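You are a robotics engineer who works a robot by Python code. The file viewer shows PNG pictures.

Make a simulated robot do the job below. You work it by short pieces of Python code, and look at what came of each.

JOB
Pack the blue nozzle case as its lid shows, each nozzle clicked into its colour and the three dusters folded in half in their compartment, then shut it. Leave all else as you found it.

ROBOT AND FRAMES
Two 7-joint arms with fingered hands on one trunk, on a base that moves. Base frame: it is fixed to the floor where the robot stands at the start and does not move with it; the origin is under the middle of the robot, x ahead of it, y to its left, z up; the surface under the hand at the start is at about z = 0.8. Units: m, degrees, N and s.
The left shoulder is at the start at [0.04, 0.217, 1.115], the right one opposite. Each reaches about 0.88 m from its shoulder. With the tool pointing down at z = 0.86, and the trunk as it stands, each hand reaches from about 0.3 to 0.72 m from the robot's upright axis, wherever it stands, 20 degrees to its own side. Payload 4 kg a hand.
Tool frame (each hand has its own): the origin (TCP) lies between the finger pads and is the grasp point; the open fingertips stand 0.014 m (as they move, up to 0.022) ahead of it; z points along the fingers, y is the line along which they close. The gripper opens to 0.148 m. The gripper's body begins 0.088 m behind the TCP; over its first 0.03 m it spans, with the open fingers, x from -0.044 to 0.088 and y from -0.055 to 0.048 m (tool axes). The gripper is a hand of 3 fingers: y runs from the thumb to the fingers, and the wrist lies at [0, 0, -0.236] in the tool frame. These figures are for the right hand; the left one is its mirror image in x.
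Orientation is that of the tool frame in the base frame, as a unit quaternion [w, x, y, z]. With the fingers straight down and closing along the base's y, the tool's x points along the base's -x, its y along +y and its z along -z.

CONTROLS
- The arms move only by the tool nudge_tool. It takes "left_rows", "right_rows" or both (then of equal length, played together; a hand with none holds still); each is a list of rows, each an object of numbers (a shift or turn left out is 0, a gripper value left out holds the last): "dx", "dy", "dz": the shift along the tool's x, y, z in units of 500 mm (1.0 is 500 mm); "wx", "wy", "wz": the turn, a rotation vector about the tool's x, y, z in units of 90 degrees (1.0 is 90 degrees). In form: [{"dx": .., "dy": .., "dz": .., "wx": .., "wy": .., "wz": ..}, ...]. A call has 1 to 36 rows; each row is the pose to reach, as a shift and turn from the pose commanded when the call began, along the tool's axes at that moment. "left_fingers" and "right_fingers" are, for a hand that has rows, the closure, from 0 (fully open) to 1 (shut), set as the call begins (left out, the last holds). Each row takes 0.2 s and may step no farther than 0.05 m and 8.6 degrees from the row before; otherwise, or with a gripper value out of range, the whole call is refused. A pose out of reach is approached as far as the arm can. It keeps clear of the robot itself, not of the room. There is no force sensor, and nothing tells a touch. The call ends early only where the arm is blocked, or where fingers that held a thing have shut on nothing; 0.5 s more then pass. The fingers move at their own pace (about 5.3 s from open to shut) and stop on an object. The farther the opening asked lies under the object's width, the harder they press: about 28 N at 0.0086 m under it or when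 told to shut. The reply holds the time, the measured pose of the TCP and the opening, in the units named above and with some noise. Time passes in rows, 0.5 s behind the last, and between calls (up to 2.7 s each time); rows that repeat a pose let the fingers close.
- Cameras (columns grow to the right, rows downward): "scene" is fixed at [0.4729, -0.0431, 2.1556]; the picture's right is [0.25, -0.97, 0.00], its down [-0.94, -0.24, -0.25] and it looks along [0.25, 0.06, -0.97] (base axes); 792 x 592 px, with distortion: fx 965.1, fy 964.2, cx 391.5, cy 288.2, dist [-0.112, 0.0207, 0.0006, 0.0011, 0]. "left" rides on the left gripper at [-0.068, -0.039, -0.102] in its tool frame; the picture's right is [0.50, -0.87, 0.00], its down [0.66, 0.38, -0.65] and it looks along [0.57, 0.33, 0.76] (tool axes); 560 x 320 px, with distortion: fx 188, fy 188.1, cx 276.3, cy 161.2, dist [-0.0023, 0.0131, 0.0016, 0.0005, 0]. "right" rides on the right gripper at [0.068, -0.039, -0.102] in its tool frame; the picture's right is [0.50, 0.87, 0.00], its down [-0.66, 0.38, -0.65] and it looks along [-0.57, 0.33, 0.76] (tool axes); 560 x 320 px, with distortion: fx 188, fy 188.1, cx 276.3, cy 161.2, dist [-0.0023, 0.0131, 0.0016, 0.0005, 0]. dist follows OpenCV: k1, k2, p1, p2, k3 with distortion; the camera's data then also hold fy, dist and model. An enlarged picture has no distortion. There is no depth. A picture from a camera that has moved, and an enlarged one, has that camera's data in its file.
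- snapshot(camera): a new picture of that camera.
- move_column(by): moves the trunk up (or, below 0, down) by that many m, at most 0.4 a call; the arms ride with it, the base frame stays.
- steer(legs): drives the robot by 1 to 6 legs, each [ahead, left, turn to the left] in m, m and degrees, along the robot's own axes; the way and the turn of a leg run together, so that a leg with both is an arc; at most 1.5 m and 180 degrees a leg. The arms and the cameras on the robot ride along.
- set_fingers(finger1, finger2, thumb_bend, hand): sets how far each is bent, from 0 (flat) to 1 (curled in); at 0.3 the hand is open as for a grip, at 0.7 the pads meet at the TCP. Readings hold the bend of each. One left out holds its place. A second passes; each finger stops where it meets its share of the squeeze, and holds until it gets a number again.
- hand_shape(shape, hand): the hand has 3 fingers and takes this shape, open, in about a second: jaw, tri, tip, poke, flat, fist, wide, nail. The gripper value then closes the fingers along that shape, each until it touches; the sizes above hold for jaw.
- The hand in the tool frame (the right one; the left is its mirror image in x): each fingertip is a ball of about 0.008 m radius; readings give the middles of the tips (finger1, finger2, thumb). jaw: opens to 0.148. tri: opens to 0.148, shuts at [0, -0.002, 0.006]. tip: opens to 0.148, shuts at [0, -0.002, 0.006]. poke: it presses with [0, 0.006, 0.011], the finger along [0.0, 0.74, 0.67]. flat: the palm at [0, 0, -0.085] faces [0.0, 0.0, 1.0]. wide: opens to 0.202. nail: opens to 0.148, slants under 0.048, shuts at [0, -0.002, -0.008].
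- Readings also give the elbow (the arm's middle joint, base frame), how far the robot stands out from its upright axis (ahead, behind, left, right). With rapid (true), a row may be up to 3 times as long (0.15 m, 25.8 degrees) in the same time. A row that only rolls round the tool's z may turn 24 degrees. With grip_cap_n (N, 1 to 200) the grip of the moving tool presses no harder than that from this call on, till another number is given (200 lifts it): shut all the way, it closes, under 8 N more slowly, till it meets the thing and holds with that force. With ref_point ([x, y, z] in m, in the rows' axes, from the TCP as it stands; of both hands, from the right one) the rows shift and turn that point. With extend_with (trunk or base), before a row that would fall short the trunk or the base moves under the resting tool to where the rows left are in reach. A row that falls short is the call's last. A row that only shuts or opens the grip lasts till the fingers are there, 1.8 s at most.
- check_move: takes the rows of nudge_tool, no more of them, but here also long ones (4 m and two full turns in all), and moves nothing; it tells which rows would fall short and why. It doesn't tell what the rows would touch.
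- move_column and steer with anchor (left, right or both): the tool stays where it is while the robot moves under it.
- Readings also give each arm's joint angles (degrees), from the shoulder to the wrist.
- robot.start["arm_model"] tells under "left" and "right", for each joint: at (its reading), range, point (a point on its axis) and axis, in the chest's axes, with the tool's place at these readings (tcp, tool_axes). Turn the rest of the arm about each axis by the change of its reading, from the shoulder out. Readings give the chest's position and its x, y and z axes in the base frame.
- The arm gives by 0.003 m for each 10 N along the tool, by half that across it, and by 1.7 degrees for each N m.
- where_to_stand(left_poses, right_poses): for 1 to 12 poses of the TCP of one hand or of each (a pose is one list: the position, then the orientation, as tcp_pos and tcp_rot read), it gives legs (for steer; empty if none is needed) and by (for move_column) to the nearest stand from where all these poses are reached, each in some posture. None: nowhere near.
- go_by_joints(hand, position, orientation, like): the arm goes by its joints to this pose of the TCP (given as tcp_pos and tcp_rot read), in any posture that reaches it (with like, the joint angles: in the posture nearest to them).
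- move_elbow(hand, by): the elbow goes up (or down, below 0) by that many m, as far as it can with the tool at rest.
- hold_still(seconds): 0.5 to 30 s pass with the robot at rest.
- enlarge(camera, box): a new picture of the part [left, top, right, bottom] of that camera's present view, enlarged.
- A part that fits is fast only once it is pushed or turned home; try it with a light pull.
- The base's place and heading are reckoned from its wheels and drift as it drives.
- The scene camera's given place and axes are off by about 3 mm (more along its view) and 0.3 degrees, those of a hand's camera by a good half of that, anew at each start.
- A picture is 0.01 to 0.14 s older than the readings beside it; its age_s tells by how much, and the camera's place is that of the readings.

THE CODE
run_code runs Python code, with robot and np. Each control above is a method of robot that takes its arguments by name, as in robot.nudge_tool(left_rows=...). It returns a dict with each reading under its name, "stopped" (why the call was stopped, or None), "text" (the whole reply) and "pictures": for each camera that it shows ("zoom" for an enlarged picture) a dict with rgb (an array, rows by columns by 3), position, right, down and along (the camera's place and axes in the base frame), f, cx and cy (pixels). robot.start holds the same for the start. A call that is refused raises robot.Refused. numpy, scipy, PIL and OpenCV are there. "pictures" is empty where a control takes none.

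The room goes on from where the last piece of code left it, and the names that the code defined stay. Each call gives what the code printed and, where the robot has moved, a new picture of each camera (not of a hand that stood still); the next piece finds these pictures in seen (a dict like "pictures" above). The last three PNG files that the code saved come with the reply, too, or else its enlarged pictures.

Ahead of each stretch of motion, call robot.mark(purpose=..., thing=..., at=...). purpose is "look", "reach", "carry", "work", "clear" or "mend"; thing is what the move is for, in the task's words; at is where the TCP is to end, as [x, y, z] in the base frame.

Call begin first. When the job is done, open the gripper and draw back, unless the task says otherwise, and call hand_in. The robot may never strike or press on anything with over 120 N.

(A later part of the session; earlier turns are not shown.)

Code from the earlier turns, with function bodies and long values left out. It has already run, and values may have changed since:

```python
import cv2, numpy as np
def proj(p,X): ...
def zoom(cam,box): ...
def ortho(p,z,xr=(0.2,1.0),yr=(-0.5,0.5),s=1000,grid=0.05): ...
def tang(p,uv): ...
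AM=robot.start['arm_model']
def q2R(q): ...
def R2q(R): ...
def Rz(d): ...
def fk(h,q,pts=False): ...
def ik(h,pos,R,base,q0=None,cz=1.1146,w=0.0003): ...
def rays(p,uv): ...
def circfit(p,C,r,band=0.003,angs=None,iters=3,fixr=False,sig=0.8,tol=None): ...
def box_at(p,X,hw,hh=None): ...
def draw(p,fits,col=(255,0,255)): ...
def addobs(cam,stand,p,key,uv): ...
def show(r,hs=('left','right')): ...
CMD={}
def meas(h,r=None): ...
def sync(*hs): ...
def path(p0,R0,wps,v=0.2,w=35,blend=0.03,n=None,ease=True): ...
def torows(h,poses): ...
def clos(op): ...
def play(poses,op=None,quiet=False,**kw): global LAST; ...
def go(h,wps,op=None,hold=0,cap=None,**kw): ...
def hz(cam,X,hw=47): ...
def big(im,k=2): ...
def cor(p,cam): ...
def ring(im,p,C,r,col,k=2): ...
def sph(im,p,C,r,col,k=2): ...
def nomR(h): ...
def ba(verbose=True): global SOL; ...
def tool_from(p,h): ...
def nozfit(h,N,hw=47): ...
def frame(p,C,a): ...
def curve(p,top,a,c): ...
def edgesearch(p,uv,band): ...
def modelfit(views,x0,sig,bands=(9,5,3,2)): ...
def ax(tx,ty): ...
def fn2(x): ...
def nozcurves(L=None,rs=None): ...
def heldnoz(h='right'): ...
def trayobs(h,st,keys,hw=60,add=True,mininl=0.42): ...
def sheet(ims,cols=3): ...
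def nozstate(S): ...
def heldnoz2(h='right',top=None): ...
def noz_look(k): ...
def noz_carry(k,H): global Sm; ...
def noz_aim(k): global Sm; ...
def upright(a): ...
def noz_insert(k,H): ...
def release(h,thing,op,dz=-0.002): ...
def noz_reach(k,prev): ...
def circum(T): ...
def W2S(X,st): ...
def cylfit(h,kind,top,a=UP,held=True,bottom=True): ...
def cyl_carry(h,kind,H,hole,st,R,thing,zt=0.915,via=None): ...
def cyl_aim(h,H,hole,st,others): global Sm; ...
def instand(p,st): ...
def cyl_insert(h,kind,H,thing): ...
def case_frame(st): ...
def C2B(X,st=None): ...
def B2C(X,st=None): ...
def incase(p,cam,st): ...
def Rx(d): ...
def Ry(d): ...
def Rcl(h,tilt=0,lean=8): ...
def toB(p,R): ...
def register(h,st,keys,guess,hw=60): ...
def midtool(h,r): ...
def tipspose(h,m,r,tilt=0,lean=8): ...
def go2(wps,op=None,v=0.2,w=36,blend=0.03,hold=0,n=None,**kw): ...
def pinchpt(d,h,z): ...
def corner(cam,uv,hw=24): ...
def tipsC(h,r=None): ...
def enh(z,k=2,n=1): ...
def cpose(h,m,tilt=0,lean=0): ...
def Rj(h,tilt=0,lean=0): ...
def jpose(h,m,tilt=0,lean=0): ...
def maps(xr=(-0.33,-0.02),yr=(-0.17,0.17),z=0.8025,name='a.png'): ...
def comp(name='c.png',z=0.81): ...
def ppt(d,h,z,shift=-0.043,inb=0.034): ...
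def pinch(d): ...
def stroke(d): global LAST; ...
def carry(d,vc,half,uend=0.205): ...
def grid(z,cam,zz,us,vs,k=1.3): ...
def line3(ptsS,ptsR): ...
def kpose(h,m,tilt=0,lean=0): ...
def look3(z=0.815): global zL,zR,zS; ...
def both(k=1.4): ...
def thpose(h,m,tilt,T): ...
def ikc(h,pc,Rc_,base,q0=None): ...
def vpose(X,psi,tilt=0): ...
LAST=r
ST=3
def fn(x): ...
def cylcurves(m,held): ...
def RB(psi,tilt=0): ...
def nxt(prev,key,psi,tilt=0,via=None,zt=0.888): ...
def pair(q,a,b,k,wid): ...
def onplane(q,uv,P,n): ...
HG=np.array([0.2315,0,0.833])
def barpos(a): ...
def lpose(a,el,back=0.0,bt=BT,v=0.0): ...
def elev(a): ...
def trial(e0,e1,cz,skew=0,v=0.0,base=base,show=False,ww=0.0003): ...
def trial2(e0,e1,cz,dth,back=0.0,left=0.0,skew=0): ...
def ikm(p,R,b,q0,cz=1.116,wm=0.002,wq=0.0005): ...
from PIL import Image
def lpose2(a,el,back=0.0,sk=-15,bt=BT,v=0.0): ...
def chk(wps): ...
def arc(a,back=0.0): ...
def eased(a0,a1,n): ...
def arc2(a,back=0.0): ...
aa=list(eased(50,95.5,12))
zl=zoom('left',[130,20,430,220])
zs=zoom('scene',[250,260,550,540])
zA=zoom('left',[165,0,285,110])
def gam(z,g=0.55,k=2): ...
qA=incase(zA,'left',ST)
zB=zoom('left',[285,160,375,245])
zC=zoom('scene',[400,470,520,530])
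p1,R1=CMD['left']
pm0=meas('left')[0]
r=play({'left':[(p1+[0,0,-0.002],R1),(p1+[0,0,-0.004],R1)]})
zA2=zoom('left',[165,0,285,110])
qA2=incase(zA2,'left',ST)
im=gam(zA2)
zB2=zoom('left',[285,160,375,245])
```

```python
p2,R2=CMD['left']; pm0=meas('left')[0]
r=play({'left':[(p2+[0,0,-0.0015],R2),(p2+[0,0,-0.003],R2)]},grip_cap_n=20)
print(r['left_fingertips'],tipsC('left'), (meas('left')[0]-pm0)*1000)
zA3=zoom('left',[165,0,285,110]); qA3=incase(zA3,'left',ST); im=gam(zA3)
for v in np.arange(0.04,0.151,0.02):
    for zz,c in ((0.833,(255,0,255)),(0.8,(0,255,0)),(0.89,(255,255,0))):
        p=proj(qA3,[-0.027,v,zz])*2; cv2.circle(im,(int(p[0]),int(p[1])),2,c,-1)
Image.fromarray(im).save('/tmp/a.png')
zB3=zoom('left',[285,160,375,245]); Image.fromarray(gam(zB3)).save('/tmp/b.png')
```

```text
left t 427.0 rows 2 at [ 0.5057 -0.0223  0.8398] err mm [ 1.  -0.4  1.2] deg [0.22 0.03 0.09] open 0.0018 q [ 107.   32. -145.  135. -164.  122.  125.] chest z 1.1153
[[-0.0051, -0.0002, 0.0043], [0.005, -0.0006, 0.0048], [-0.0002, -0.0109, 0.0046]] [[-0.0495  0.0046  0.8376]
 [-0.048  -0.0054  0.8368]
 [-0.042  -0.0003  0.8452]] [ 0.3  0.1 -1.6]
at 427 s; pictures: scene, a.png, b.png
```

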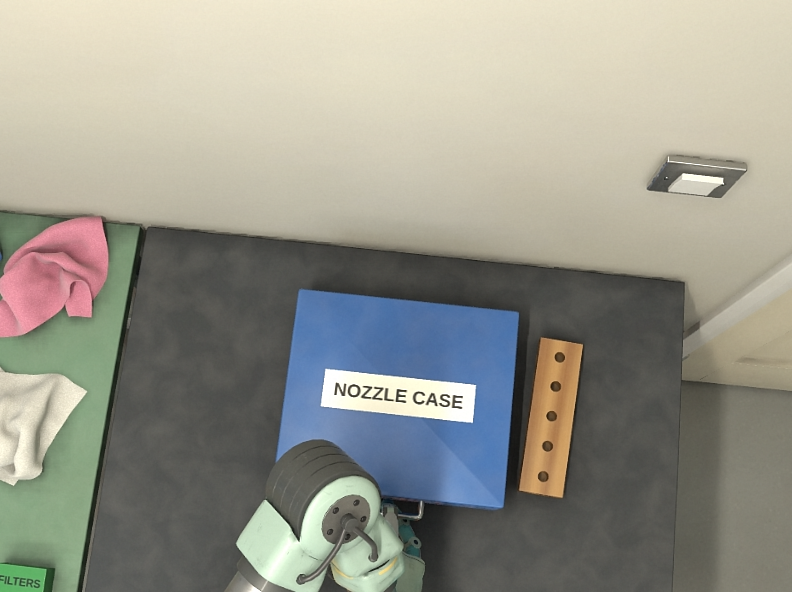

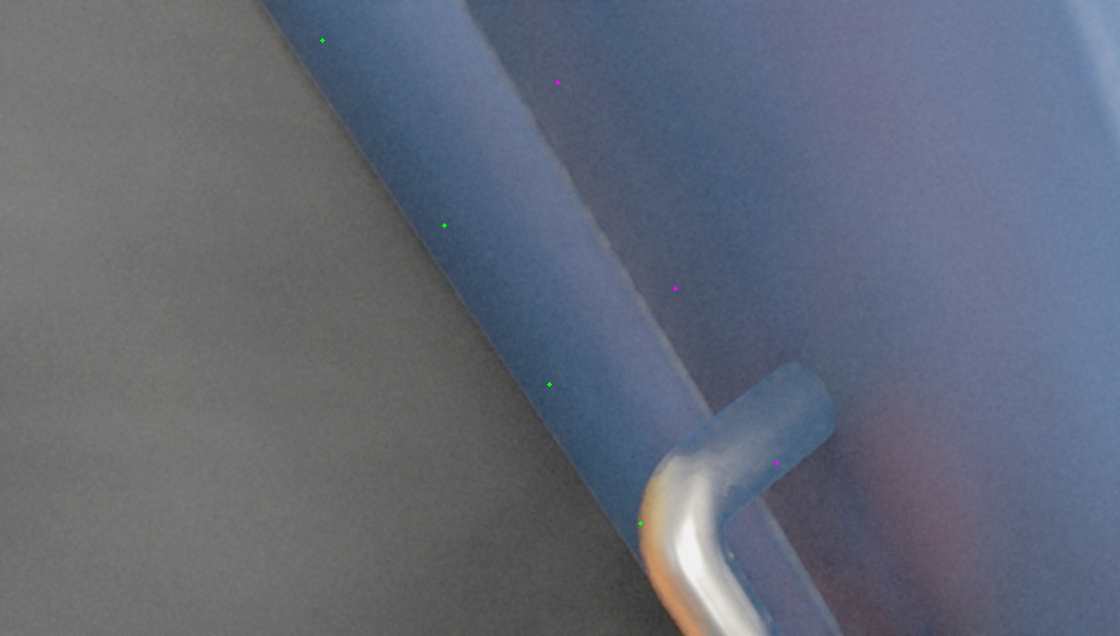

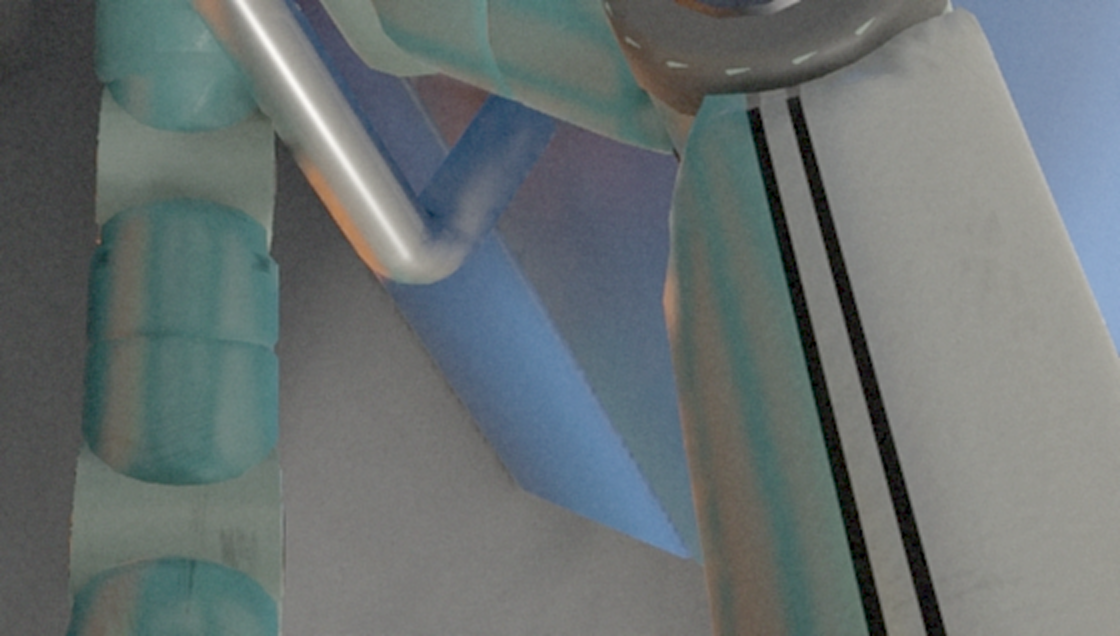

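```python
p3,R3=CMD['left']; up=np.array([0,0,1.0]); zb=-R3[:,2]
pa=p3+up*0.002
Rc_=Rz(case_frame(ST)[1])
for tgt,el,sk in [([-0.13,0.03,0.97],50,-15),([-0.12,0.0,0.97],55,-10),([-0.14,0.0,0.95],45,-10)]:
    w=[(pa+zb*0.005,R3),(pa+zb*0.04,R3),toB(np.array(tgt),Rj('left',90-el)@Ry(sk))]
    chk(w)
print(AM['left']['range'], LAST['left_elbow'] if 'left_elbow' in LAST else [k for k in LAST])
```

```text
every row is in reach
left fingertips at the last pose, as now bent (base frame): [[0.425, 0.002, 0.967], [0.429, -0.007, 0.966], [0.435, -0.002, 0.973]]
every row is in reach
left fingertips at the last pose, as now bent (base frame): [[0.44, -0.027, 0.966], [0.443, -0.036, 0.966], [0.45, -0.03, 0.972]]
every row is in reach
left fingertips at the last pose, as now bent (base frame): [[0.421, -0.03, 0.947], [0.424, -0.039, 0.946], [0.43, -0.033, 0.954]]
[[-66.0, 170.0], [-23.0, 147.0], [-147.0, 147.0], [2.0, 144.0], [-164.0, 164.0], [-164.0, 164.0], [-172.0, 172.0]] [0.494, 0.043, 1.187]
at 427 s; pictures: scene
```

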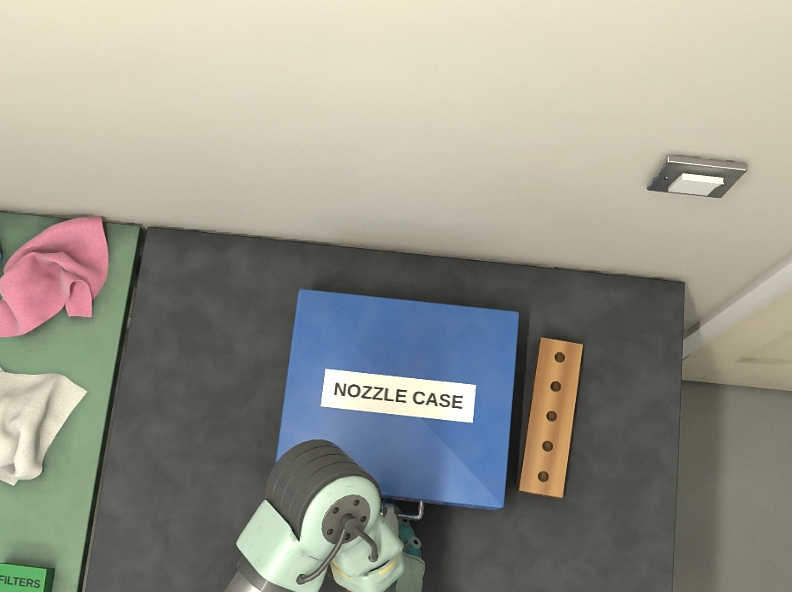

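```python
fin=toB(np.array([-0.14,0.03,0.98]),Rj('left',90-50)@Ry(-15))
chk([(pa+zb*0.04,R3),fin])
robot.mark(purpose='clear',thing='lid handle of the blue nozzle case',at=[float(x) for x in fin[0]])
rows=[(pa+zb*d,R3) for d in (0,0.001,0.002,0.004,0.006,0.012,0.024,0.04)]
r=play({'left':rows},{'left':0.030})
print(tipsC('left'))
zA4=zoom('left',[190,20,400,200]); Image.fromarray(gam(zA4)).save('/tmp/a.png')
```

```text
every row is in reach
left fingertips at the last pose, as now bent (base frame): [[0.415, 0.0, 0.977], [0.419, -0.009, 0.976], [0.425, -0.003, 0.983]]
left t 429.8 rows 8 at [ 0.4749 -0.032   0.866 ] err mm [-0.3 -1.4 -0.2] deg [ 0.35  0.12 -0.02] open 0.0295 q [ 109.   28. -140.  139. -160.  126.  126.] chest z 1.1153
[[-0.0881  0.0155  0.8552]
 [-0.0857 -0.0248  0.8519]
 [-0.0641 -0.0055  0.8799]]
at 430 s; pictures: scene, left, a.png
```

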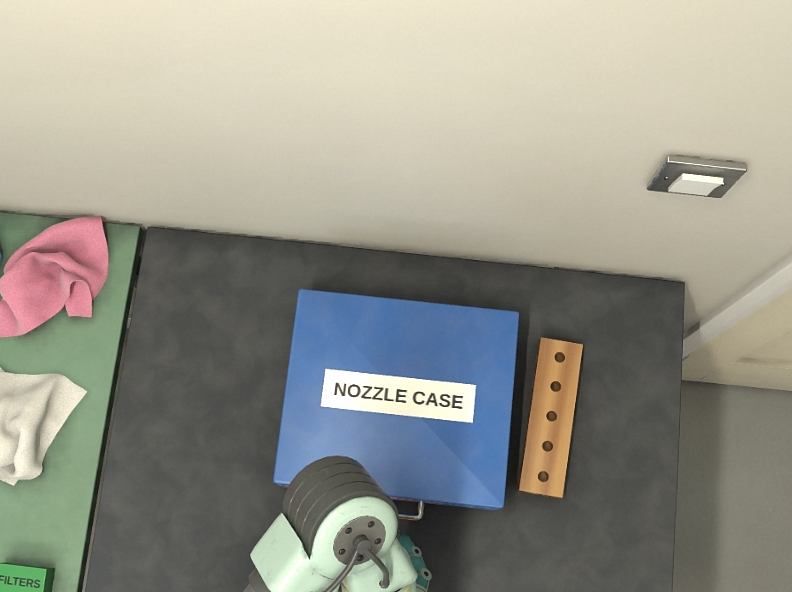

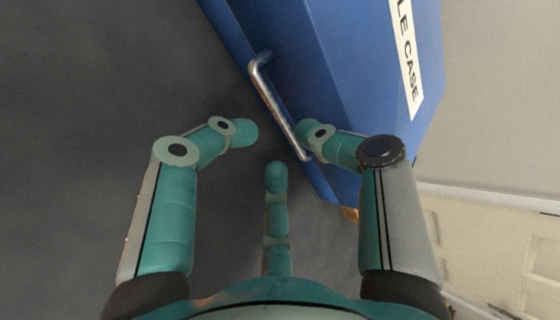

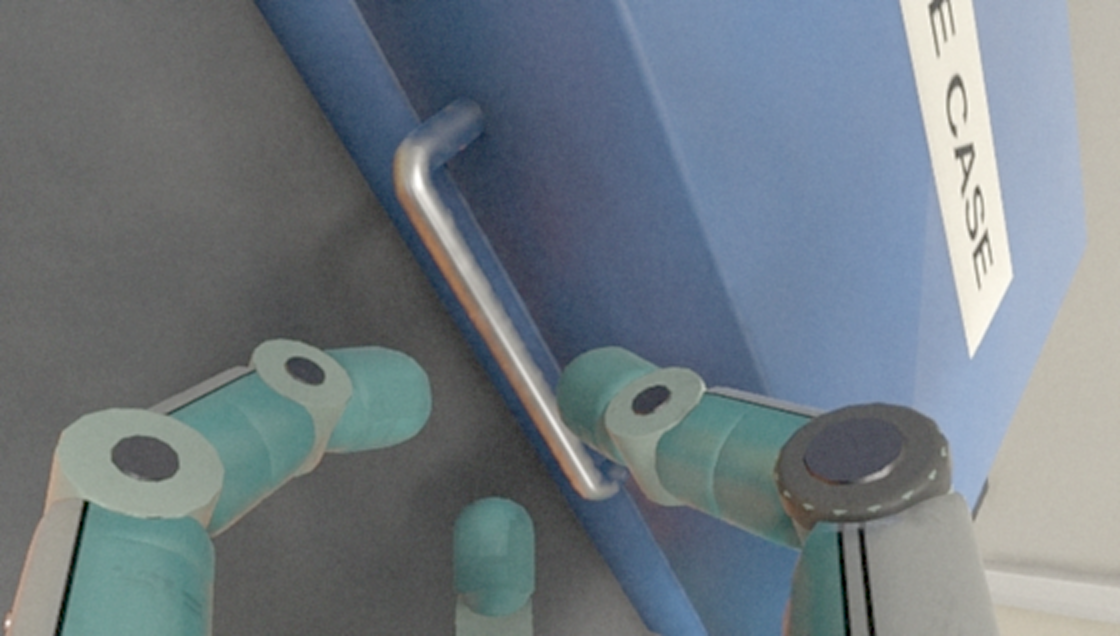

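```python
r=go('left',[fin],op=0.148,v=0.1)
print(r['left_opening'],r['right_opening'],tipsC('left'))
zs=zoom('scene',[250,260,610,540]); Image.fromarray(zs['rgb']).save('/tmp/a.png')
st=robot.start['pictures']['scene']['rgb']; now=robot.snapshot(camera='scene')['pictures']['scene']['rgb']
Image.fromarray(np.hstack([st,now])).save('/tmp/b.png')
zA5=zoom('left',[150,0,450,220]); Image.fromarray(gam(zA5,0.7)).save('/tmp/c.png')
```

```text
left t 431.9 rows 9 at [ 0.4142 -0.0063  0.9799] err mm [-0.3 -1.3 -0.1] deg [0.1  0.17 0.08] open 0.1474 q [ 125.   33. -122.  143. -128.  130.  115.] chest z 1.1162
0.1474 0.1468 [[-0.1798  0.0995  0.9644]
 [-0.1571 -0.0384  0.9343]
 [-0.0735  0.031   1.0279]]
at 432 s; pictures: scene, left, a.png, b.png, c.png
```

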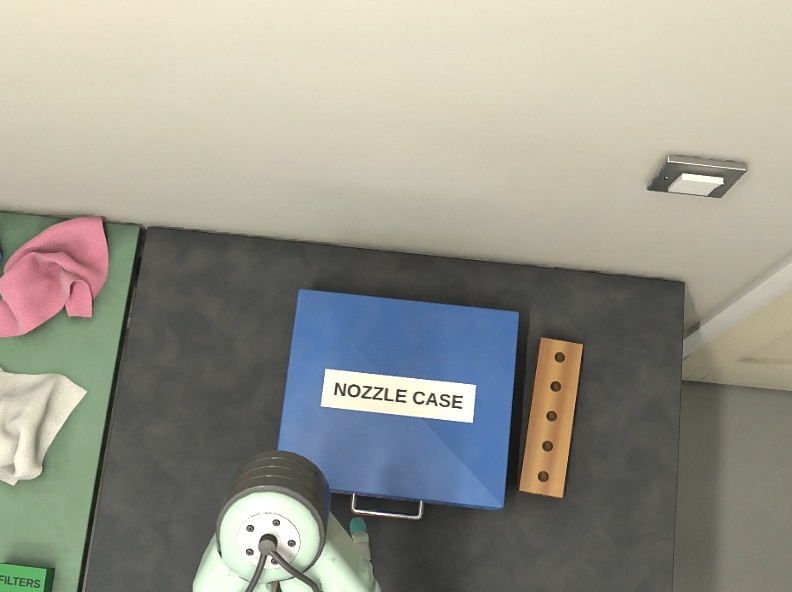

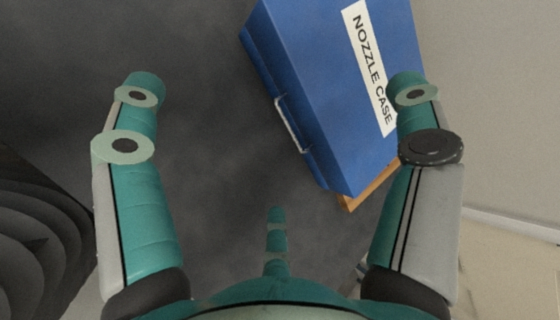

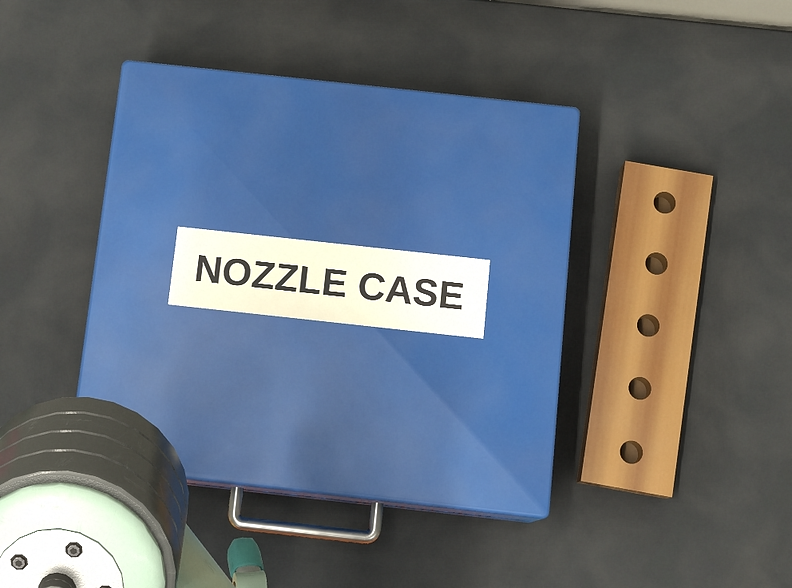

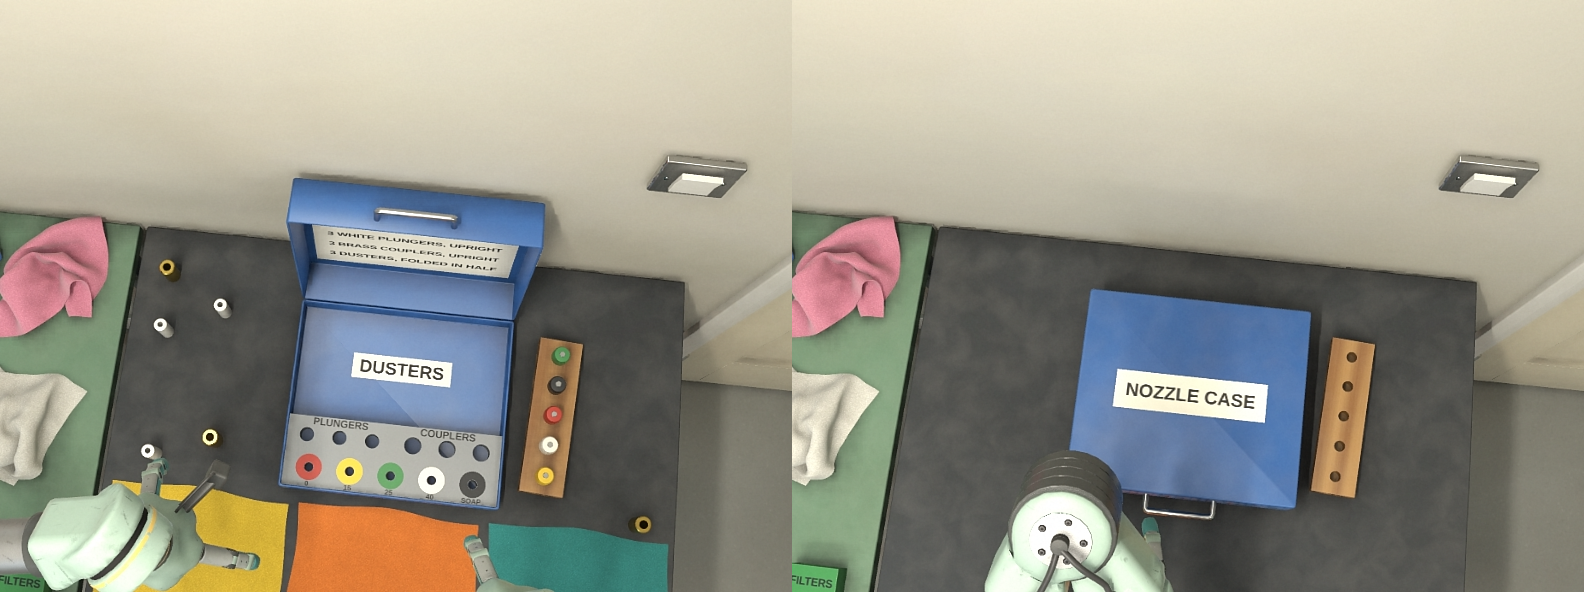

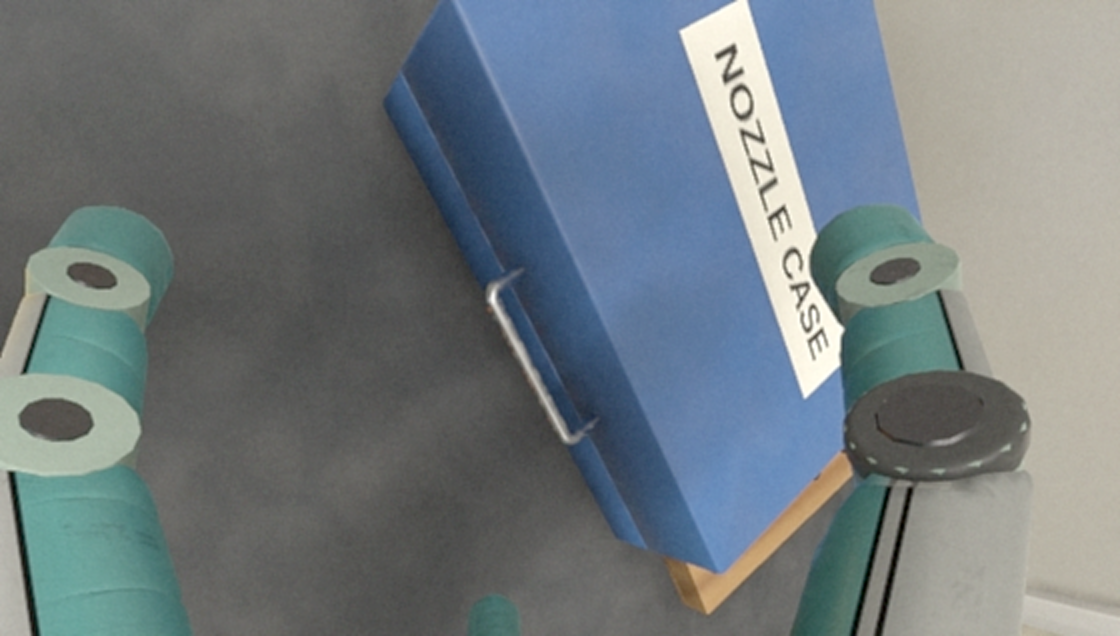

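Request:
hand_in()

```text
Handed in.
```

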